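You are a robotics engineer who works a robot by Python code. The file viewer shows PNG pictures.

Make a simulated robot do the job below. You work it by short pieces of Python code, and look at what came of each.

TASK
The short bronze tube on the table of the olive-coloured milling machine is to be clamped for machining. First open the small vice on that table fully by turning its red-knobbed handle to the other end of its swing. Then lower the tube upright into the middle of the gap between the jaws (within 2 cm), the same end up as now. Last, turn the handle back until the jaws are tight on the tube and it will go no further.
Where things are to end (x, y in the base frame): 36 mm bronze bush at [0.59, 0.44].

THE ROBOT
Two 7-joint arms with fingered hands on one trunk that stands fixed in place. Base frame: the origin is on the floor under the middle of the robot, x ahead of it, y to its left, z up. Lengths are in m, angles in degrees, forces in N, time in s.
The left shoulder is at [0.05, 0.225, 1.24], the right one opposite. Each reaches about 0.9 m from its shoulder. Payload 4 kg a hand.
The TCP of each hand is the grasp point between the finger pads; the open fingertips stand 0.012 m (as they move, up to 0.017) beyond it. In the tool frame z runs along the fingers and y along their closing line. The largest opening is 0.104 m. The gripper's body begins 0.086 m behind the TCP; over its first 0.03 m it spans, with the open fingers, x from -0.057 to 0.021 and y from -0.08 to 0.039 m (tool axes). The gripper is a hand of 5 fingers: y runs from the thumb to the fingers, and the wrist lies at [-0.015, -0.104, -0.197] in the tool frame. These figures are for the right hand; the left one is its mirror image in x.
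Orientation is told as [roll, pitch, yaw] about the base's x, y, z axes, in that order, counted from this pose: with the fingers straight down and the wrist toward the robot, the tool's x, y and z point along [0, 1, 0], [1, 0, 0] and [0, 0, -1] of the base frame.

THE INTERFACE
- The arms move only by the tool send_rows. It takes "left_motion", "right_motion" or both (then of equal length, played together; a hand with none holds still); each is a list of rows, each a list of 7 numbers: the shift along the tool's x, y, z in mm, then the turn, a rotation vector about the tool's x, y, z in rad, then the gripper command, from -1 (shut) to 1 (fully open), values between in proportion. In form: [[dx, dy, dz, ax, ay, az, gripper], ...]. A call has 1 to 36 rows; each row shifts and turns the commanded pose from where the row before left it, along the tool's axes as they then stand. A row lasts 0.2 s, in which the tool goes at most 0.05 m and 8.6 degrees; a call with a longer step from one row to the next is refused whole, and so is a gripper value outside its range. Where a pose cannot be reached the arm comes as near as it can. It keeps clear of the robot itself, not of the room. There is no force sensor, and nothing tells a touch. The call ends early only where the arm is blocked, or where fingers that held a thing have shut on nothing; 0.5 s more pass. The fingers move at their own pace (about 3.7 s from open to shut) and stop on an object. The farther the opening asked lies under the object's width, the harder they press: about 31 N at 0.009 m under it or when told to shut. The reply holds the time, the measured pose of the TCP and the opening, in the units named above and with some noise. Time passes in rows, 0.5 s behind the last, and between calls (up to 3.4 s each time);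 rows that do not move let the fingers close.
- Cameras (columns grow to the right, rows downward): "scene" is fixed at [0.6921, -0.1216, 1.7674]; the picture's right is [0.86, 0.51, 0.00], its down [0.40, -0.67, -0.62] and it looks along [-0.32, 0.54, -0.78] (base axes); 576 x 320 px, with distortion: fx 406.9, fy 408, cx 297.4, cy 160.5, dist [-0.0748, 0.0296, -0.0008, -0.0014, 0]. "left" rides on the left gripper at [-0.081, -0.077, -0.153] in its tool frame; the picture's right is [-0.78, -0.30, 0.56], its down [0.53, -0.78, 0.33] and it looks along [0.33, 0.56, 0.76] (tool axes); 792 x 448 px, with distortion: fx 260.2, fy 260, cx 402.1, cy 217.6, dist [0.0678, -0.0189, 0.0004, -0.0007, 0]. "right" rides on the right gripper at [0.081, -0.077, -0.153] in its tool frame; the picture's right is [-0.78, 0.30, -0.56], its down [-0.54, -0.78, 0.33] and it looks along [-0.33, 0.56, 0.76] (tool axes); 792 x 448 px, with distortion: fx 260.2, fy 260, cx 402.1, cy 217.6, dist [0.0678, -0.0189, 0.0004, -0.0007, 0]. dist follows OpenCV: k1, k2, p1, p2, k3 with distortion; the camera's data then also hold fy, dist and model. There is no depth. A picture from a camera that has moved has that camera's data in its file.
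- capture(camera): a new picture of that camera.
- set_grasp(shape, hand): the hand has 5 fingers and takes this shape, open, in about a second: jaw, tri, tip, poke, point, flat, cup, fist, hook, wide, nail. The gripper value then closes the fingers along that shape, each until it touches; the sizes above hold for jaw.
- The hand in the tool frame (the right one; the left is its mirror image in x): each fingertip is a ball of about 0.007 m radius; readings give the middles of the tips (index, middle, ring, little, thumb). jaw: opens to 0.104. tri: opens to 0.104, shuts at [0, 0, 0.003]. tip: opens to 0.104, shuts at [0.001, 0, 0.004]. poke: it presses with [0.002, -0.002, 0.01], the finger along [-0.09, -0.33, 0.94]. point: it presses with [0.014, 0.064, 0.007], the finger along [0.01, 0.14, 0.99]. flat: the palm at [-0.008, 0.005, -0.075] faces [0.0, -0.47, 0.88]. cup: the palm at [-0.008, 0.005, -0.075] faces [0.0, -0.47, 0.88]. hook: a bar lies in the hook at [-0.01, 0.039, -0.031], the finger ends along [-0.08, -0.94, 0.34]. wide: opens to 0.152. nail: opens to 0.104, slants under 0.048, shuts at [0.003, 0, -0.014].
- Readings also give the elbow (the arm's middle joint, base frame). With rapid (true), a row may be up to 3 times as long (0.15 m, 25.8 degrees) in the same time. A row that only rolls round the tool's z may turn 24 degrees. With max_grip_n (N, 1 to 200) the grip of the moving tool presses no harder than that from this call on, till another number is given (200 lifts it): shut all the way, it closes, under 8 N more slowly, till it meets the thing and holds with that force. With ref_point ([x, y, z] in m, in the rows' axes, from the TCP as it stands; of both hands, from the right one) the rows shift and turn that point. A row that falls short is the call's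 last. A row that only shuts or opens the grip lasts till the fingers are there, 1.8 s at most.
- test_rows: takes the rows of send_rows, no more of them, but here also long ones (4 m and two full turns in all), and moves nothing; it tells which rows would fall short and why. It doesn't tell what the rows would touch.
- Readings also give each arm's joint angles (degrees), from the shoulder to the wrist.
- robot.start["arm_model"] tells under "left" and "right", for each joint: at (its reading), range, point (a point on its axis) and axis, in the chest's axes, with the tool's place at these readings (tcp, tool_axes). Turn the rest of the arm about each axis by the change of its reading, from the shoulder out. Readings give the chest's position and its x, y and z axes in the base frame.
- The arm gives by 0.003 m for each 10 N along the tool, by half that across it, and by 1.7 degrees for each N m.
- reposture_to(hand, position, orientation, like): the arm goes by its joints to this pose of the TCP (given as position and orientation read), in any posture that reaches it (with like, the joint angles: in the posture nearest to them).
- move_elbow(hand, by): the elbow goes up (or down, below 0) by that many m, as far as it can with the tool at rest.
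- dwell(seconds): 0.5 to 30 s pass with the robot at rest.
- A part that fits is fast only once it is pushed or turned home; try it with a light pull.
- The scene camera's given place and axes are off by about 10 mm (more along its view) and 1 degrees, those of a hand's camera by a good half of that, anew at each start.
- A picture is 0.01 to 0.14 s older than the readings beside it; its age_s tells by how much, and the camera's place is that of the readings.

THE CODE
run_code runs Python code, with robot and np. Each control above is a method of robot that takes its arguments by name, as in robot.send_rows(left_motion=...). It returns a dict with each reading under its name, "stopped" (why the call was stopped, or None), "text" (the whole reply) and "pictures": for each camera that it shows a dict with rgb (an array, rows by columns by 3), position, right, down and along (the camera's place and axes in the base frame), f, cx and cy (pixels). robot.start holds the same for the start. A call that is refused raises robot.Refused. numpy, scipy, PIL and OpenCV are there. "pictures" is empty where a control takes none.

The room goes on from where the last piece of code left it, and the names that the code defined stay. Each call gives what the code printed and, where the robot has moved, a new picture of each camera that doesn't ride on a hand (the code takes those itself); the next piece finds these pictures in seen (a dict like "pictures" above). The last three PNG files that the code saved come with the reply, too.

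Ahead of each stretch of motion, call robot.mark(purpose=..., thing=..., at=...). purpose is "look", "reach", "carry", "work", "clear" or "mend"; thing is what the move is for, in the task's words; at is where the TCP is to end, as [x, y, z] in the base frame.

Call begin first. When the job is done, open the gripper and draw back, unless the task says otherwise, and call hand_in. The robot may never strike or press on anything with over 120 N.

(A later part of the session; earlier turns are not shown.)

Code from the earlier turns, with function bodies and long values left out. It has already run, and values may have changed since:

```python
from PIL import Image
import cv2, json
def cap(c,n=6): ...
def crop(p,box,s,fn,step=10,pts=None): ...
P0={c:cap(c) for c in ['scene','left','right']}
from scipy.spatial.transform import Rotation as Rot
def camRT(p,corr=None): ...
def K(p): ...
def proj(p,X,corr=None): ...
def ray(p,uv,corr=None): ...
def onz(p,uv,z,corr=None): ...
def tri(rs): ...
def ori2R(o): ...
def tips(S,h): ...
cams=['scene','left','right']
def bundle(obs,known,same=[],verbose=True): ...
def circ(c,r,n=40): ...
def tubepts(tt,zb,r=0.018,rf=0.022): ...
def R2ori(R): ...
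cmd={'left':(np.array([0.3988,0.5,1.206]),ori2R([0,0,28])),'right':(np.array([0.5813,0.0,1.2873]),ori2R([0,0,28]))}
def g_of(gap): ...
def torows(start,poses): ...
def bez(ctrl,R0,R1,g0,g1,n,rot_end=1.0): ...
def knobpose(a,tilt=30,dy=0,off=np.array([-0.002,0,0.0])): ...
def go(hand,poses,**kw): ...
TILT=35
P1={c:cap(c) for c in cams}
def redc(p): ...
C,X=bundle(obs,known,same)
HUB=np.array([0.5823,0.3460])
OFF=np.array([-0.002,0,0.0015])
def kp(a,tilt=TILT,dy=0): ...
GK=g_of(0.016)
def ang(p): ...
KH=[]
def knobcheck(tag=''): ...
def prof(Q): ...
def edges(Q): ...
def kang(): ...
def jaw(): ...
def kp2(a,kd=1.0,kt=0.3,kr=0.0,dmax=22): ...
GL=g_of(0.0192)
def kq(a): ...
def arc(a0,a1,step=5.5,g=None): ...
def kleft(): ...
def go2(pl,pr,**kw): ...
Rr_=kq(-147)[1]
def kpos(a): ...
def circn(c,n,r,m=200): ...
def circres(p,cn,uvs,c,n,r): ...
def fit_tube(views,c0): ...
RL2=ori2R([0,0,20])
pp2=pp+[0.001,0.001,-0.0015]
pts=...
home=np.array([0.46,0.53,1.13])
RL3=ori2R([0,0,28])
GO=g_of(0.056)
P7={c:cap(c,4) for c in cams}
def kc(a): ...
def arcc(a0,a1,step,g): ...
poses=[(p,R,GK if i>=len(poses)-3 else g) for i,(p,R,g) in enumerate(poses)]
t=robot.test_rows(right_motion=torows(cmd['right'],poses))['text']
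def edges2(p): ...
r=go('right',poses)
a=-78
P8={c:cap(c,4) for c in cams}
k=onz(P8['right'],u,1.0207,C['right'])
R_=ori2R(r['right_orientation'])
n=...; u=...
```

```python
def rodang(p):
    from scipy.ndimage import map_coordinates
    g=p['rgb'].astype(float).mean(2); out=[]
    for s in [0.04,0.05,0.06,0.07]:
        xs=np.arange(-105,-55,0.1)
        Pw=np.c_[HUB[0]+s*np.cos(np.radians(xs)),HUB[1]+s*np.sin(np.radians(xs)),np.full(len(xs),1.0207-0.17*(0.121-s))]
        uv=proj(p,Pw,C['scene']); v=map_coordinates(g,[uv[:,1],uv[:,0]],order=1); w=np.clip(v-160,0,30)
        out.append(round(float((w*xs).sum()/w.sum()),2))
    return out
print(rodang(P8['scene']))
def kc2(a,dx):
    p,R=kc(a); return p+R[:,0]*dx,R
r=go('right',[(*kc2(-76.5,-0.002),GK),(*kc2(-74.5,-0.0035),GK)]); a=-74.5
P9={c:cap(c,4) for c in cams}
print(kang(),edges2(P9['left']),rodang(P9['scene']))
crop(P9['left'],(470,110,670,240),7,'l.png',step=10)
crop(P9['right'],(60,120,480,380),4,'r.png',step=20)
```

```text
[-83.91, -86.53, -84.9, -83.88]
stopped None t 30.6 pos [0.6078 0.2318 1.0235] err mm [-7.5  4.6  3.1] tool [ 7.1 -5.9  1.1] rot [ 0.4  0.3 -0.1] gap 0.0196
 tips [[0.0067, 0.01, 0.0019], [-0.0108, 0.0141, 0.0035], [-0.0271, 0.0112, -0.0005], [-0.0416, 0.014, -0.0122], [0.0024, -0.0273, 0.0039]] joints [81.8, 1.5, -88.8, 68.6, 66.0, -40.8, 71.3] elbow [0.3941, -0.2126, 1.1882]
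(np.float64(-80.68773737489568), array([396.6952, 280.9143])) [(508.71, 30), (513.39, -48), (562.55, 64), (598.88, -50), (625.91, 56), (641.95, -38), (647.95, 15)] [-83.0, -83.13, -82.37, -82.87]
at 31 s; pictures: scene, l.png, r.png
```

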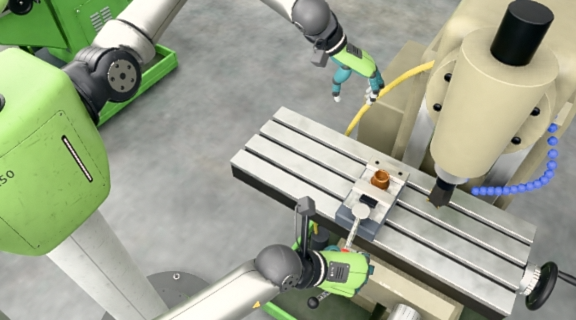

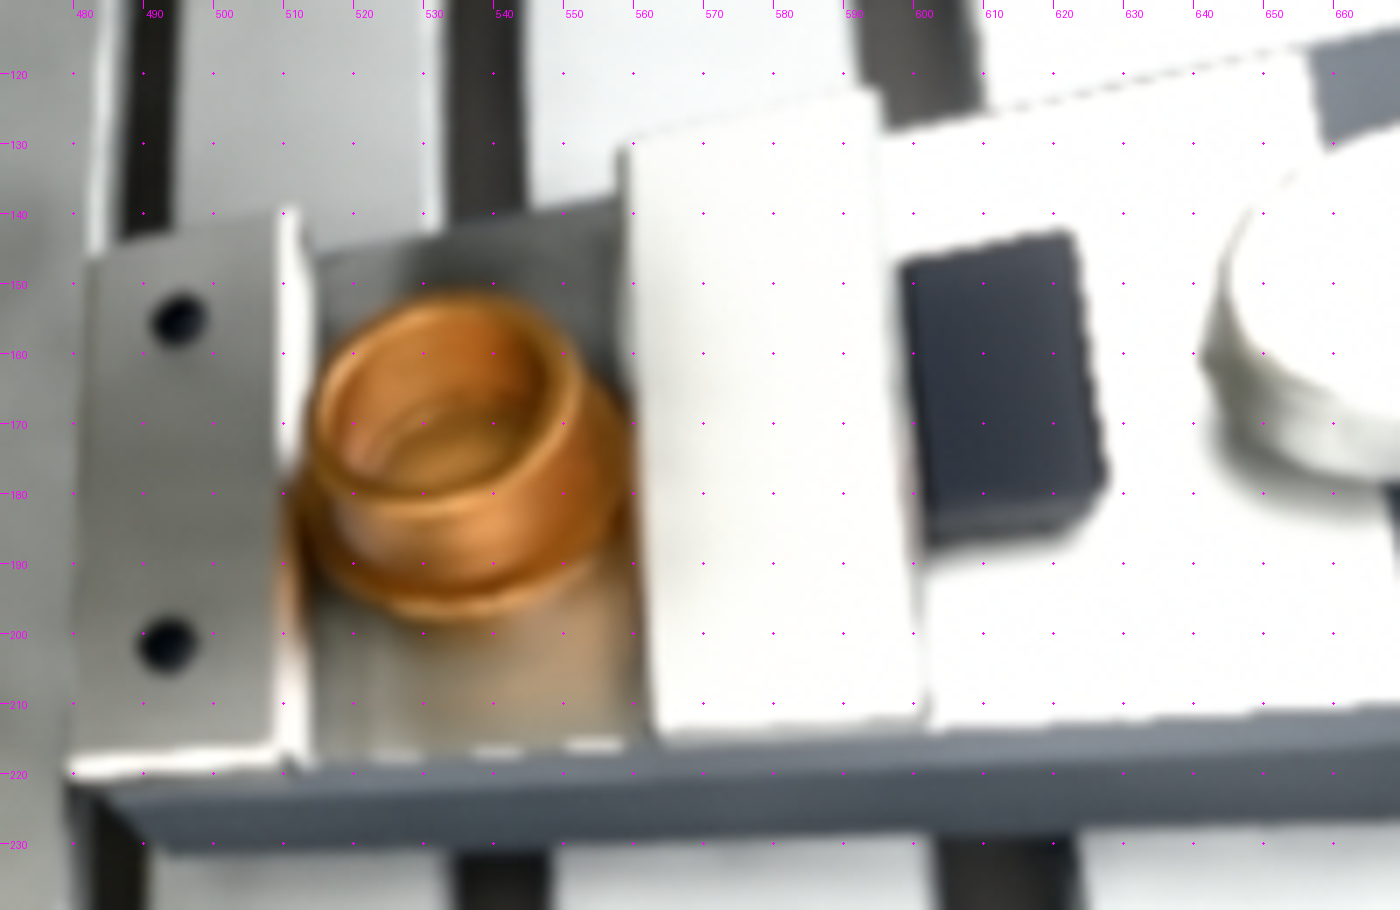

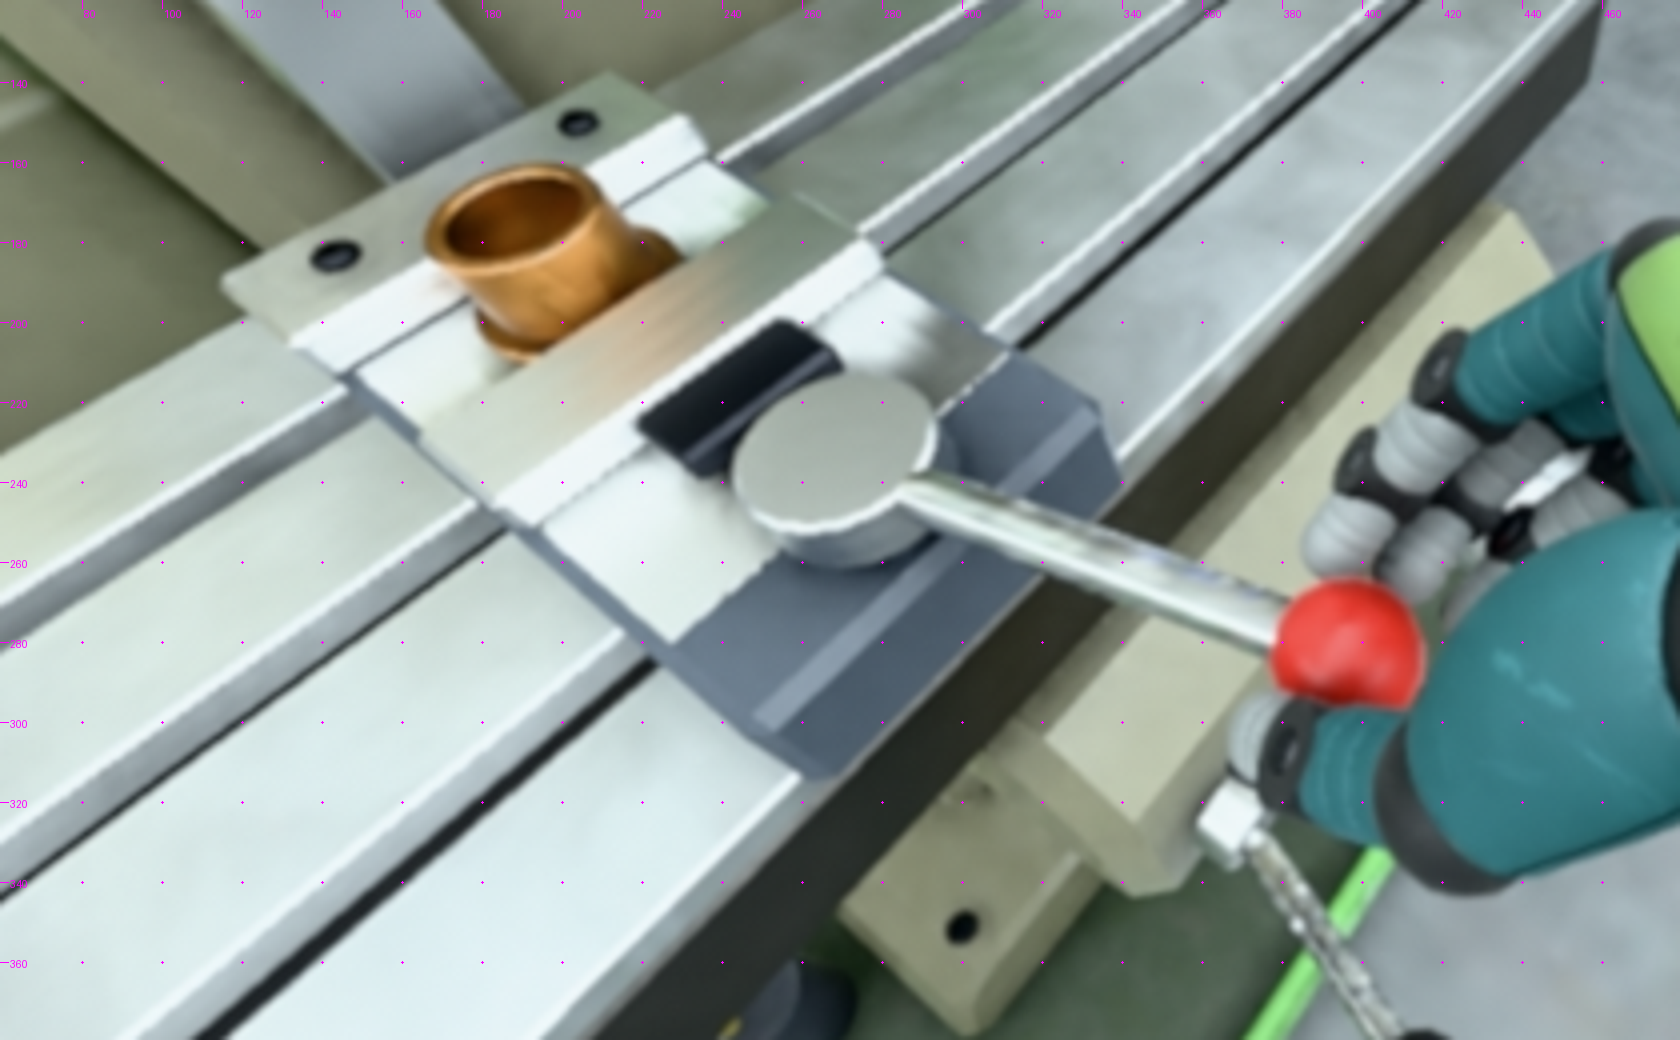

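```python
r=go('right',[(*kc2(-73,-0.0035),g_of(0.008)),(*kc2(-71.5,-0.0035),-1)]); a=-71.5
P10={c:cap(c,4) for c in cams}
print(kang(),edges2(P10['left']),rodang(P10['scene']))
crop(P10['left'],(470,110,670,240),7,'l.png',step=10)
crop(P10['right'],(60,120,480,380),4,'r.png',step=20)
ims=[np.array(Image.fromarray(Pq['left']['rgb']).crop((690,20,792,160)).resize((510,700),Image.BICUBIC)) for Pq in [P8,P9,P10]]
Image.fromarray(np.hstack(ims)).save('cmp.png')
```

```text
stopped None t 31.5 pos [0.6105 0.2351 1.0236] err mm [-10.9   6.1   3.2] tool [ 9.4 -8.4  2.6] rot [ 0.7  0.3 -0.3] gap 0.0142
 tips [[0.0042, 0.0083, 0.0007], [-0.0111, 0.0089, 0.0014], [-0.0271, 0.0116, -0.0005], [-0.0419, 0.0126, -0.0119], [0.0036, -0.0241, 0.0043]] joints [81.3, 0.5, -87.6, 65.0, 72.3, -40.0, 61.9] elbow [0.3966, -0.207, 1.1865]
(np.float64(-77.52435606906006), array([399.3306, 278.4847])) [(508.96, 24), (513.59, -36), (562.27, 64), (599.91, -16), (602.8, 19), (598.1, -46), (625.58, 60), (642.37, -36)] [-79.37, -80.57, -80.45, -80.83]
at 32 s; pictures: scene, l.png, r.png, cmp.png
```

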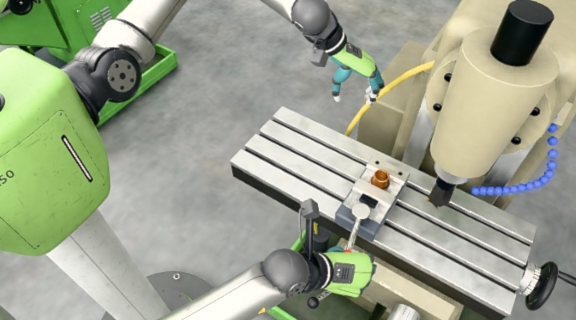

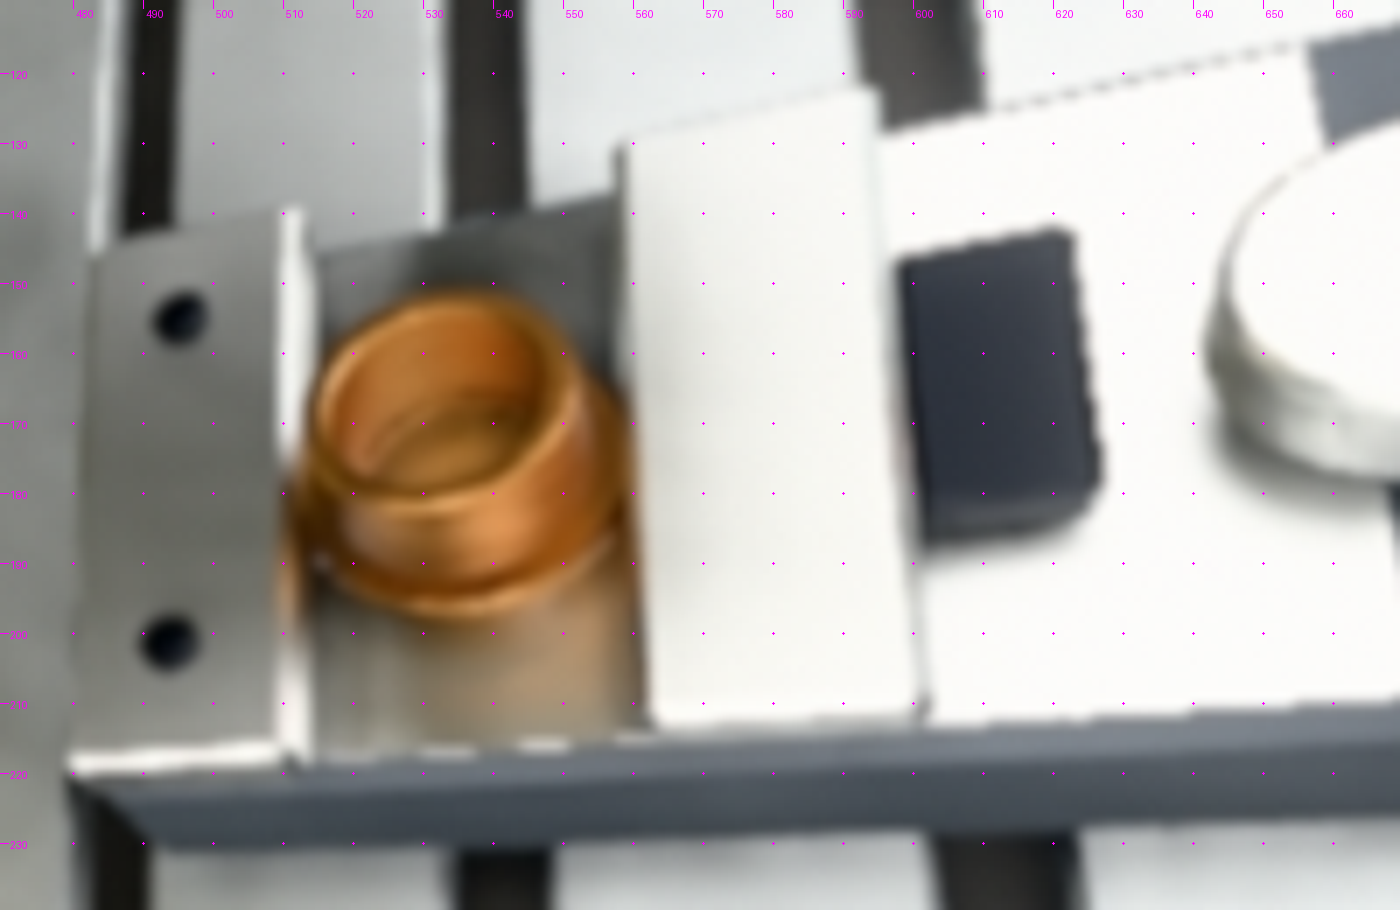

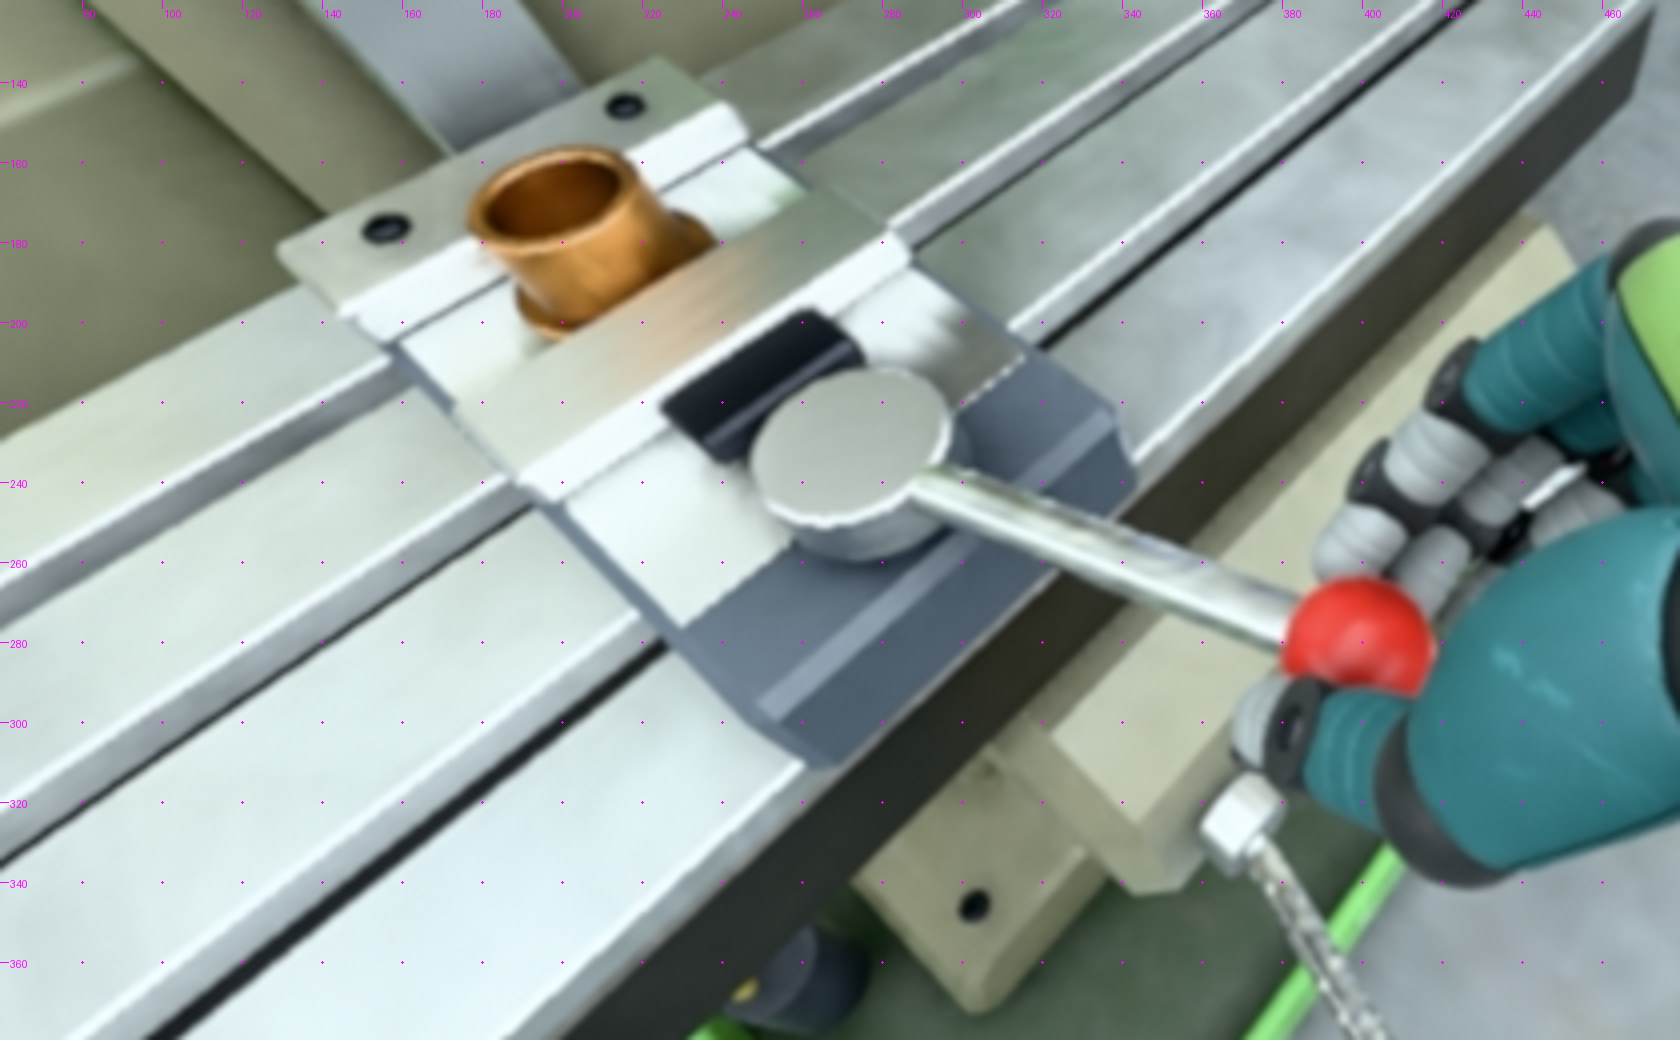

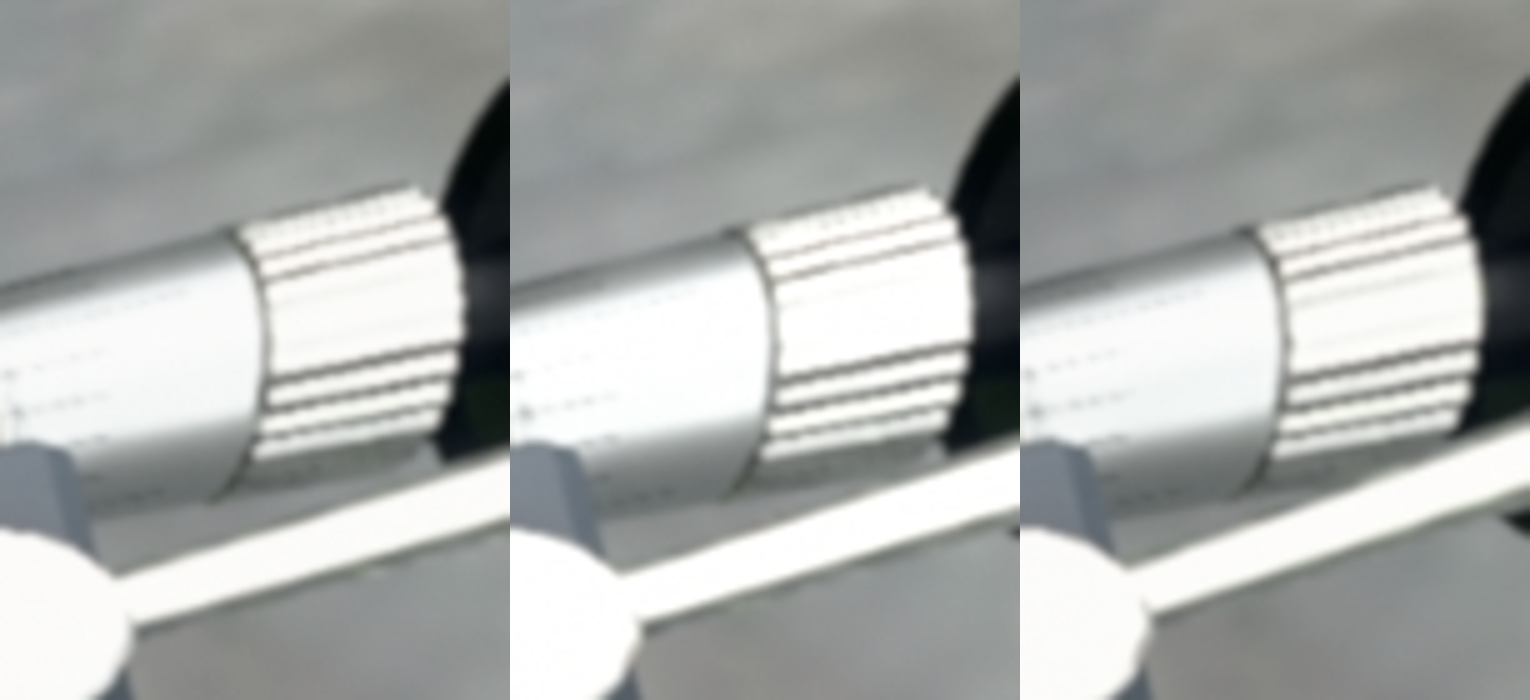

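```python
def shift(pa,pb,box,chan=None):
    def g(p):
        a=p['rgb'].astype(np.float32)
        return (a[...,0]-a[...,2]) if chan=='rb' else a.mean(2)
    A=g(pa);B=g(pb); T=A[box[1]:box[3],box[0]:box[2]].copy()
    W=np.array([[1,0,box[0]],[0,1,box[1]]],np.float32)
    cc,W=cv2.findTransformECC(T,B,W,cv2.MOTION_TRANSLATION,(3,200,1e-6),None,3)
    return W[:,2]-box[:2]
def rodleft(p,sh=(0,0)):
    g=p['rgb'].astype(float).mean(2); col=g[60:150,784:789].mean(1)
    d=np.diff(col); i=np.argmin(d); w=np.clip(-d[i-2:i+3],0,None); y=60.5+i+(w*np.arange(-2,3)).sum()/w.sum()
    return ang(onz(P8['left'],(786-sh[0],y-sh[1]),1.010,C['left']))
def report(Pq):
    f=shift(P8['left'],Pq['left'],(478,146,503,212)); t=shift(P8['left'],Pq['left'],(514,146,552,170),'rb'); j=shift(P8['left'],Pq['left'],(594,138,634,182))
    print('fixed',f.round(2),'tube',(t-f).round(2),'jaw',(j-f).round(2),'rod',round(rodleft(Pq['left'],f),2))
for Pq in [P8,P9,P10]: report(Pq)
ims=[np.array(Image.fromarray(Pq['left']['rgb']).crop((500,140,580,210)).resize((800,700),Image.BICUBIC)) for Pq in [P7,P8,P9,P10]]
Image.fromarray(np.vstack([np.hstack(ims[:2]),np.hstack(ims[2:])])).save('cmp.png')
print(r['chest axes'],r['chest position'])
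```

```text
fixed [-0.    0.02] tube [ 0.02 -0.02] jaw [-0.   -0.04] rod -87.73
fixed [-0.1  -0.06] tube [-0.23  0.15] jaw [-0.62  0.09] rod -86.16
fixed [ 0.16 -0.4 ] tube [-0.47  0.33] jaw [-1.42  0.08] rod -83.09
[[1.0, 0.0002, 0.0016], [-0.0002, 1.0, 0.0002], [-0.0016, -0.0002, 1.0]] [-0.0029, -0.0011, 1.2402]
at 32 s; pictures: cmp.png
```

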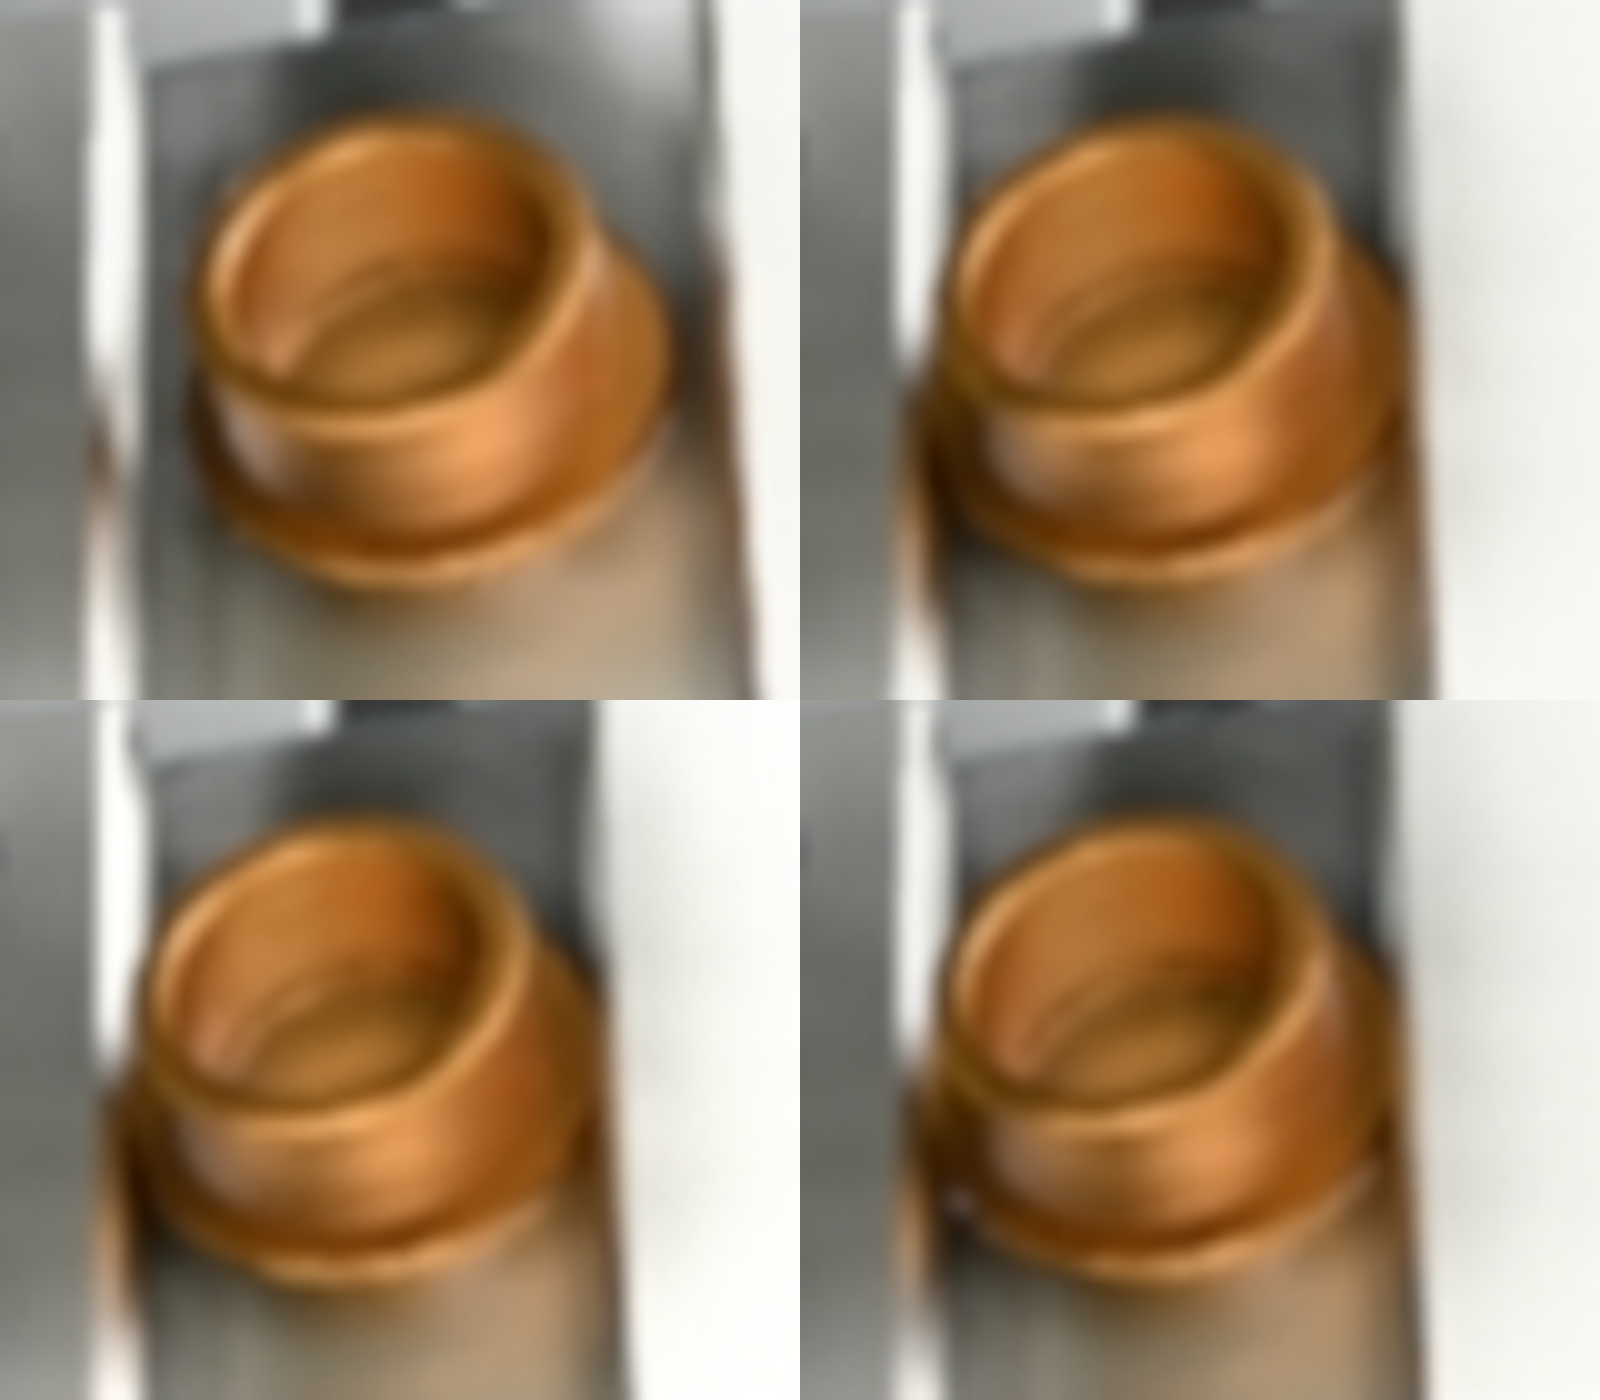

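```python
r=go('right',[(*kc2(-70,-0.003),-1),(*kc2(-68.5,-0.003),-1)]); a=-68.5
P11={c:cap(c,4) for c in cams}
print(kang(),r['chest axes']); report(P11)
crop(P11['left'],(470,110,670,240),7,'l.png',step=10)
crop(P11['right'],(60,120,480,380),4,'r.png',step=20)
```

```text
stopped None t 32.2 pos [0.6159 0.237  1.0229] err mm [-11.4   5.4   2.2] tool [ 8.8 -8.7  3.4] rot [ 0.7  0.5 -0.3] gap 0.0137
 tips [[0.0026, 0.0082, 0.0022], [-0.0111, 0.0089, 0.0014], [-0.0271, 0.0116, -0.0005], [-0.0419, 0.0126, -0.0119], [0.0036, -0.0241, 0.0043]] joints [80.5, -0.8, -85.9, 61.0, 77.9, -40.0, 52.5] elbow [0.3956, -0.1985, 1.1828]
(np.float64(-74.11862587992134), array([400.2637, 277.5361])) [[1.0, -0.0001, 0.0017], [0.0001, 1.0, 0.0004], [-0.0017, -0.0004, 1.0]]
fixed [ 0.01 -0.35] tube [-0.85  0.53] jaw [-2.24  0.27] rod -79.77
at 33 s; pictures: scene, l.png, r.png
```

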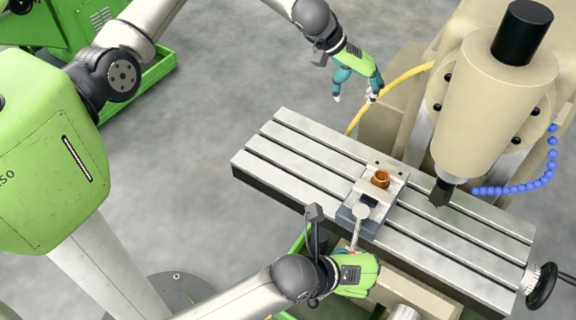

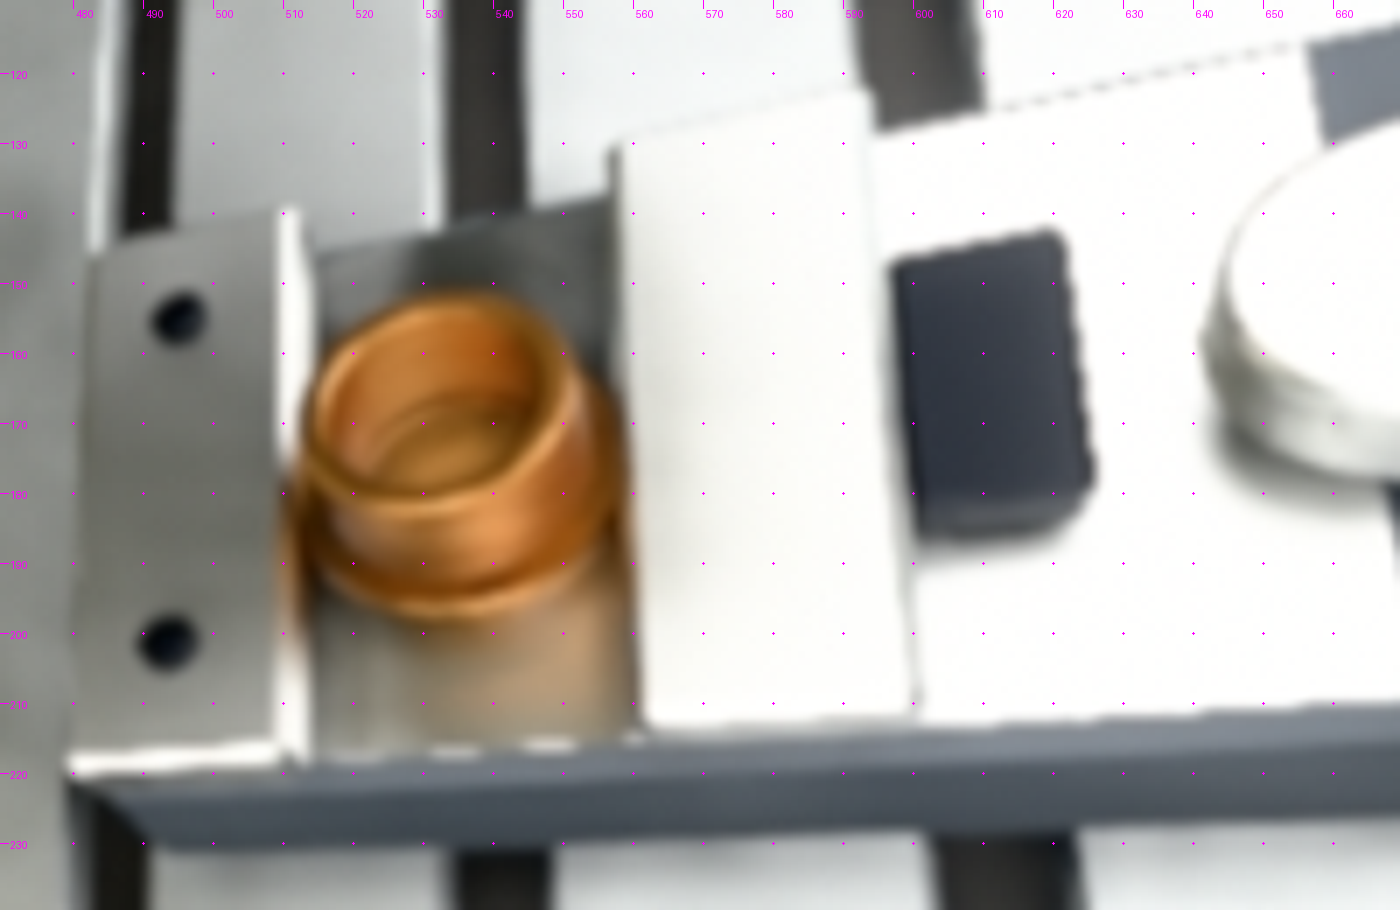

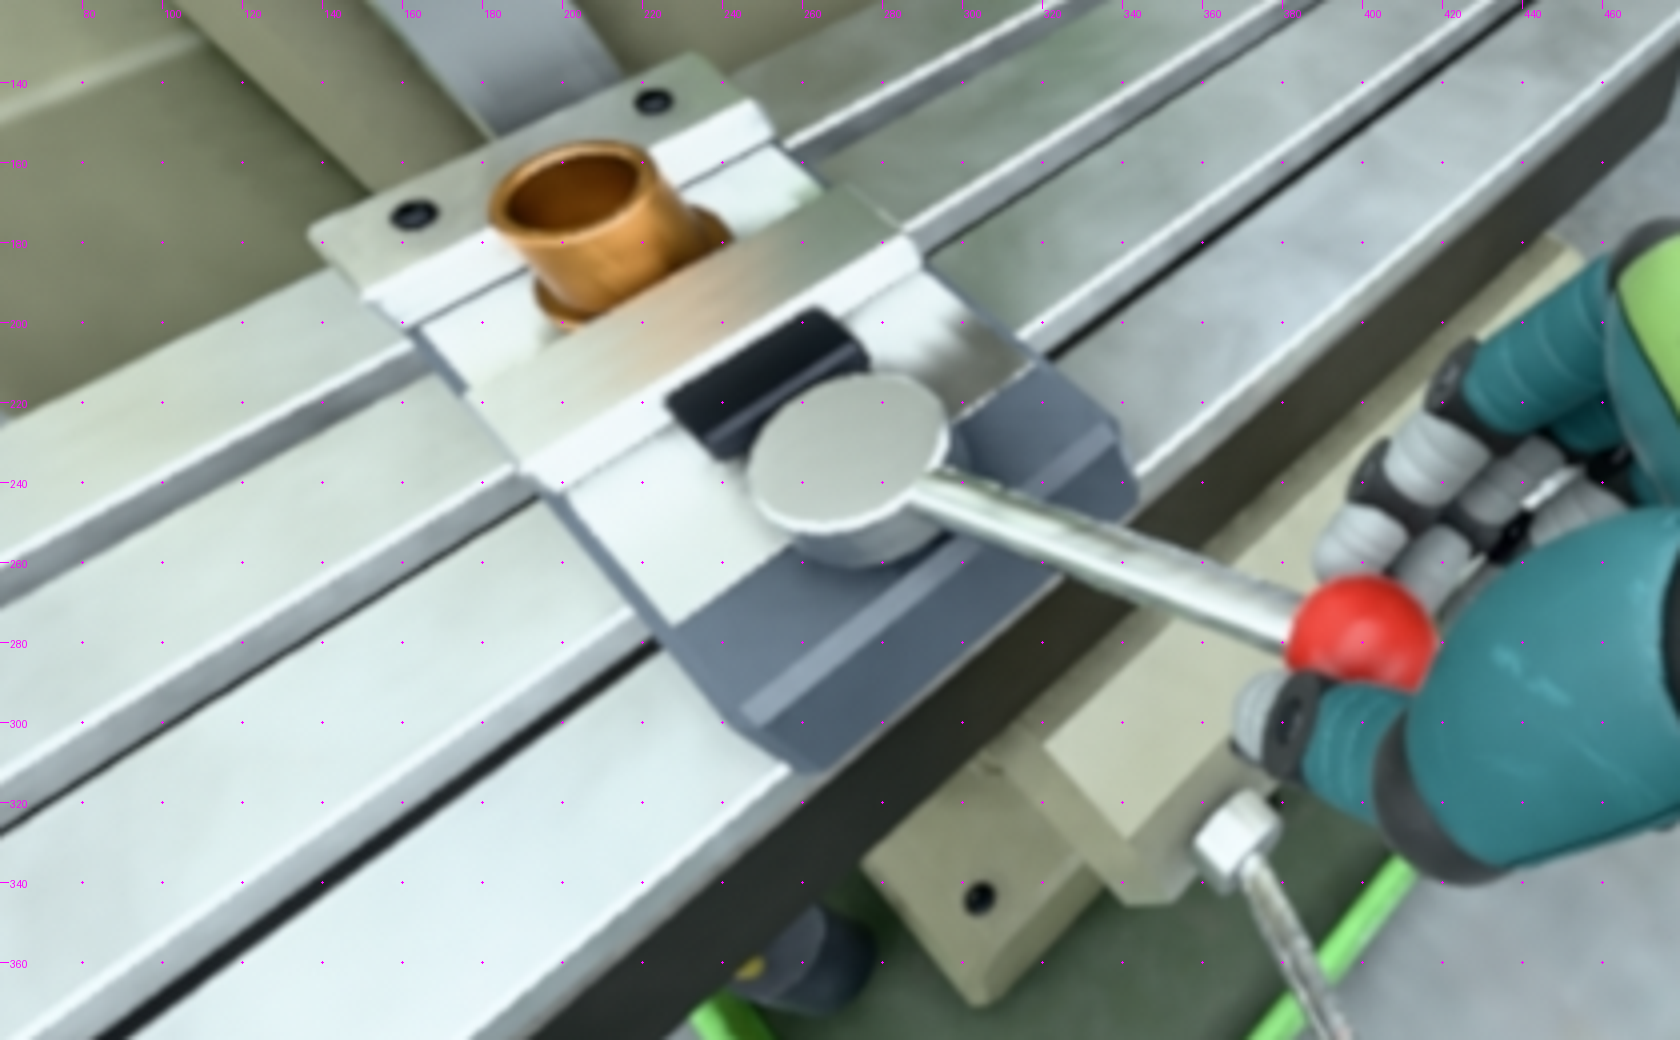

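```python
prev=kang()[0]; PS=[]
for tgt in [-64,-59.5]:
    poses=[(*kc2((a+tgt)/2,-0.003),-1),(*kc2(tgt,-0.003),-1)]
    t=robot.test_rows(right_motion=torows(cmd['right'],poses))['text'].split('\n')[0]
    if 'every row' not in t: print(t); break
    r=go('right',poses); a=tgt
    Pq={c:cap(c,4) for c in cams}; PS.append(Pq)
    ka,u=kang(); print('knob',ka,u,r['chest axes'][0]); report(Pq)
    e=cmd['right'][1].T@(np.array(r['right_position'])-cmd['right'][0])
    if ka-prev<2.5 or np.linalg.norm(e)>0.017 or r['stopped']: break
    prev=ka
crop(Pq['left'],(470,110,670,240),7,'l.png',step=10)
crop(Pq['right'],(60,120,480,380),4,'r.png',step=20)
```

```text
stopped None t 33.8 pos [0.6256 0.241  1.0215] err mm [-10.6   5.5   0.8] tool [ 8.3 -7.1  4.8] rot [ 0.5  0.2 -0.5] gap 0.012
 tips [[0.0081, 0.0069, 0.0019], [-0.0106, 0.013, 0.0024], [-0.0271, 0.0116, -0.0005], [-0.0419, 0.0126, -0.0119], [0.0051, -0.0171, 0.0035]] joints [79.4, -3.8, -82.5, 53.4, 85.4, -41.8, 38.1] elbow [0.3922, -0.1795, 1.179]
knob -67.20209007274633 [403.7061 272.9376] [1.0, 0.0002, 0.0014]
fixed [ 0.08 -0.43] tube [-1.58  1.01] jaw [-3.9   0.58] rod -75.06
stopped None t 34.7 pos [0.6306 0.2464 1.0257] err mm [-14.1   6.3   5. ] tool [13.2 -8.9  3.1] rot [ 0.8  0.3 -0.8] gap 0.0058
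 tips [[0.006, -0.0003, -0.0006], [-0.0098, 0.0077, 0.0021], [-0.0263, 0.0085, -0.0004], [-0.0428, 0.0089, -0.0116], [0.0116, -0.011, 0.0019]] joints [80.3, -7.3, -82.4, 44.6, 96.8, -43.3, 23.3] elbow [0.393, -0.159, 1.1864]
knob -62.19621526397841 [409.875 273.675] [1.0, 0.0, 0.002]
fixed [-0.05 -0.64] tube [-1.68  1.19] jaw [-4.53  0.68] rod -71.29
at 35 s; pictures: scene, l.png, r.png
```

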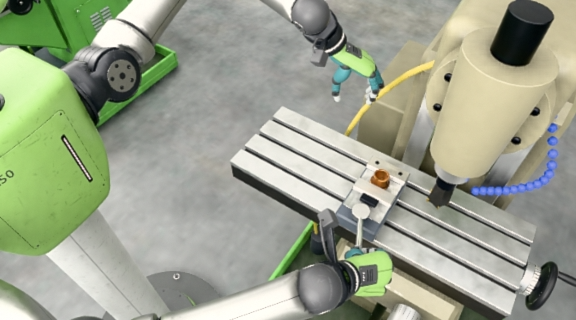

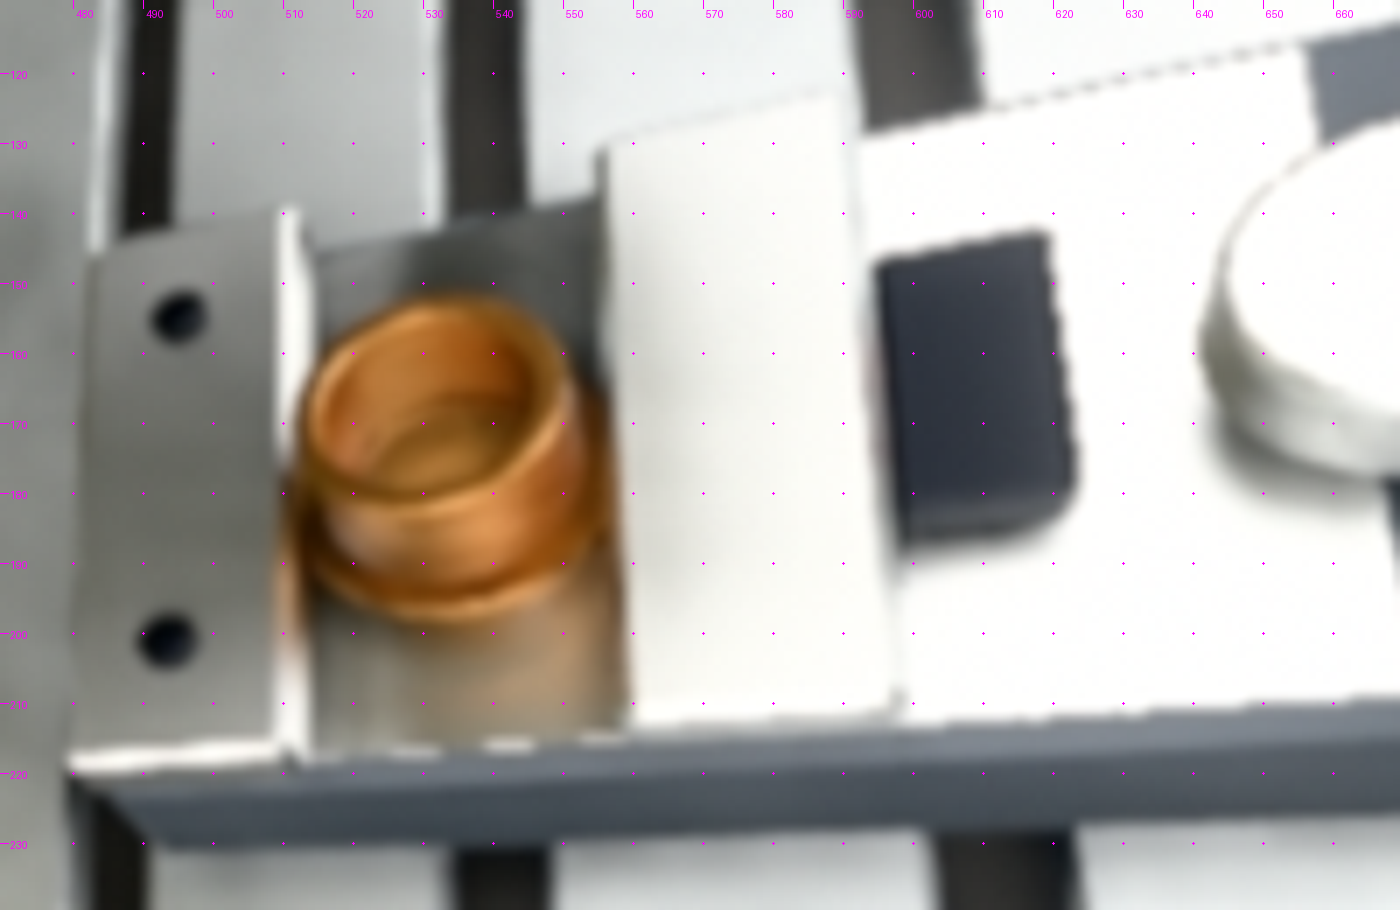

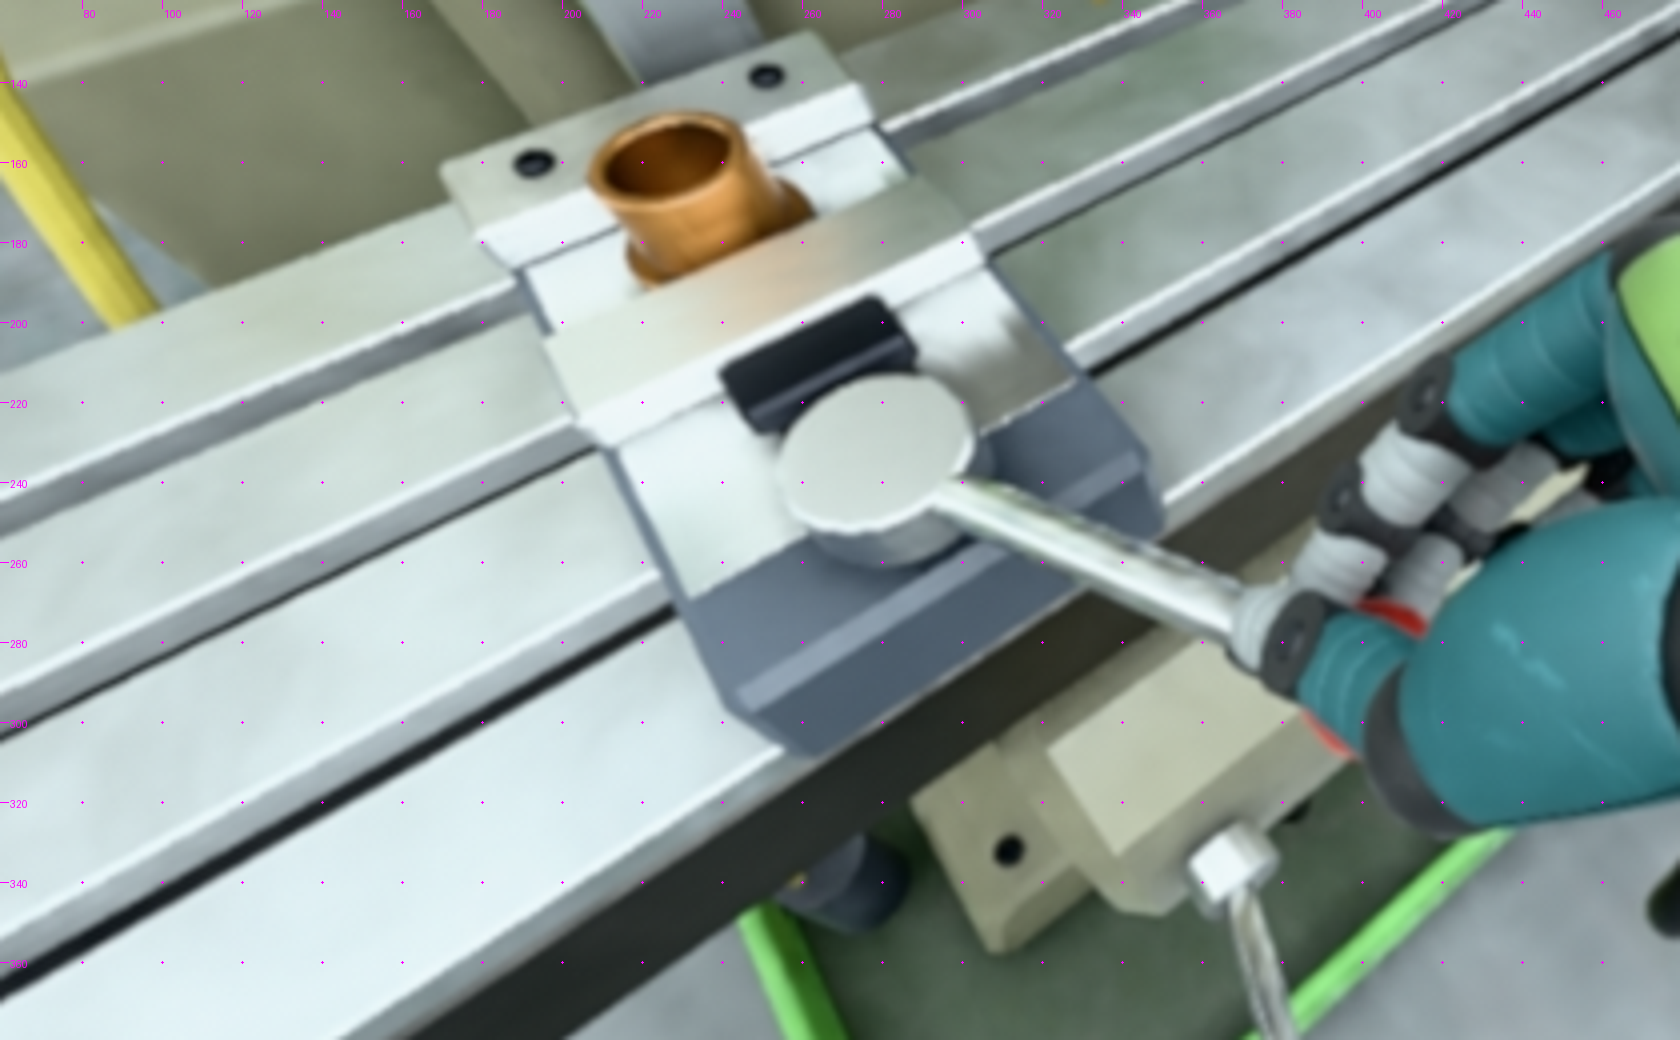

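```python
print('closing, trunk flex seen by the resting left camera')
for nm,Pq in [('P7',P7),('P8',P8),('P9',P9),('P10',P10),('P11',P11),('PS0',PS[0]),('PS1',PS[1])]:
    print(nm,shift(P7['left'],Pq['left'],(478,146,503,212)).round(2),shift(P7['left'],Pq['left'],(490,20,560,90)).round(2))
print('opening')
for i,Pq in enumerate([P1]+KH): print(i,shift(P0['left'],Pq['left'],(476,143,496,193)).round(2),shift(P0['left'],Pq['left'],(480,40,535,100)).round(2))
ims=[np.array(Image.fromarray(Pq['scene']['rgb']).crop((345,155,415,215)).resize((700,600),Image.BICUBIC)) for Pq in [P7,P8,P11,PS[1]]]
Image.fromarray(np.vstack([np.hstack(ims[:2]),np.hstack(ims[2:])])).save('cmp.png')
for Pq in [P8,P9,P10,P11,PS[0],PS[1]]: print('scene tube',shift(P8['scene'],Pq['scene'],(371,166,392,180),'rb').round(2),rodang(Pq['scene']))
c0=np.array([0.584,0.449,1.017])
for cn,p in [('scene',P8['scene']),('left',P8['left'])]: print(cn,[(proj(p,c0+0.001*e,C[cn])-proj(p,c0,C[cn]))[0].round(2) for e in np.eye(3)])
crop(PS[1]['scene'],(310,190,420,310),8,'s.png')
```

```text
closing, trunk flex seen by the resting left camera
P7 [0.   0.02] [0.04 0.02]
P8 [ 0.68 -0.46] [ 0.64 -0.02]
P9 [ 0.61 -0.54] [0.52 0.09]
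P10 [ 0.86 -0.88] [ 0.74 -0.2 ]
P11 [ 0.71 -0.83] [ 0.57 -0.15]
PS0 [ 0.77 -0.88] [ 0.72 -0.36]
PS1 [ 0.65 -1.11] [ 0.51 -0.2 ]
opening
0 [0.11 0.01] [ 0.05 -0.05]
1 [-0.13  0.02] [-0.17  0.15]
2 [0.12 0.13] [ 0.08 -0.05]
3 [-0.08  0.08] [-0.08 -0.01]
4 [-0.08  0.01] [-0.09 -0.04]
5 [-0.48  0.54] [-0.41  0.49]
scene tube [ 0.01 -0.01] [-83.91, -86.53, -84.9, -83.88]
scene tube [ 0.11 -0.04] [-83.0, -83.13, -82.37, -82.87]
scene tube [-0.14 -0.27] [-79.37, -80.57, -80.45, -80.83]
scene tube [ 0.11 -0.36] [-76.52, -76.28, -77.05, -76.76]
scene tube [-0.06 -0.64] [-67.98, -68.13, -68.61, -68.68]
scene tube [ 0.03 -0.65] [-68.99, -68.3, -68.06, -68.21]
scene [array([0.4 , 0.18]), array([ 0.17, -0.3 ]), array([ 0.08, -0.26])]
left [array([-0.05, -0.86]), array([-1.11,  0.21]), array([-0.16, -0.47])]
at 35 s; pictures: cmp.png, s.png
```

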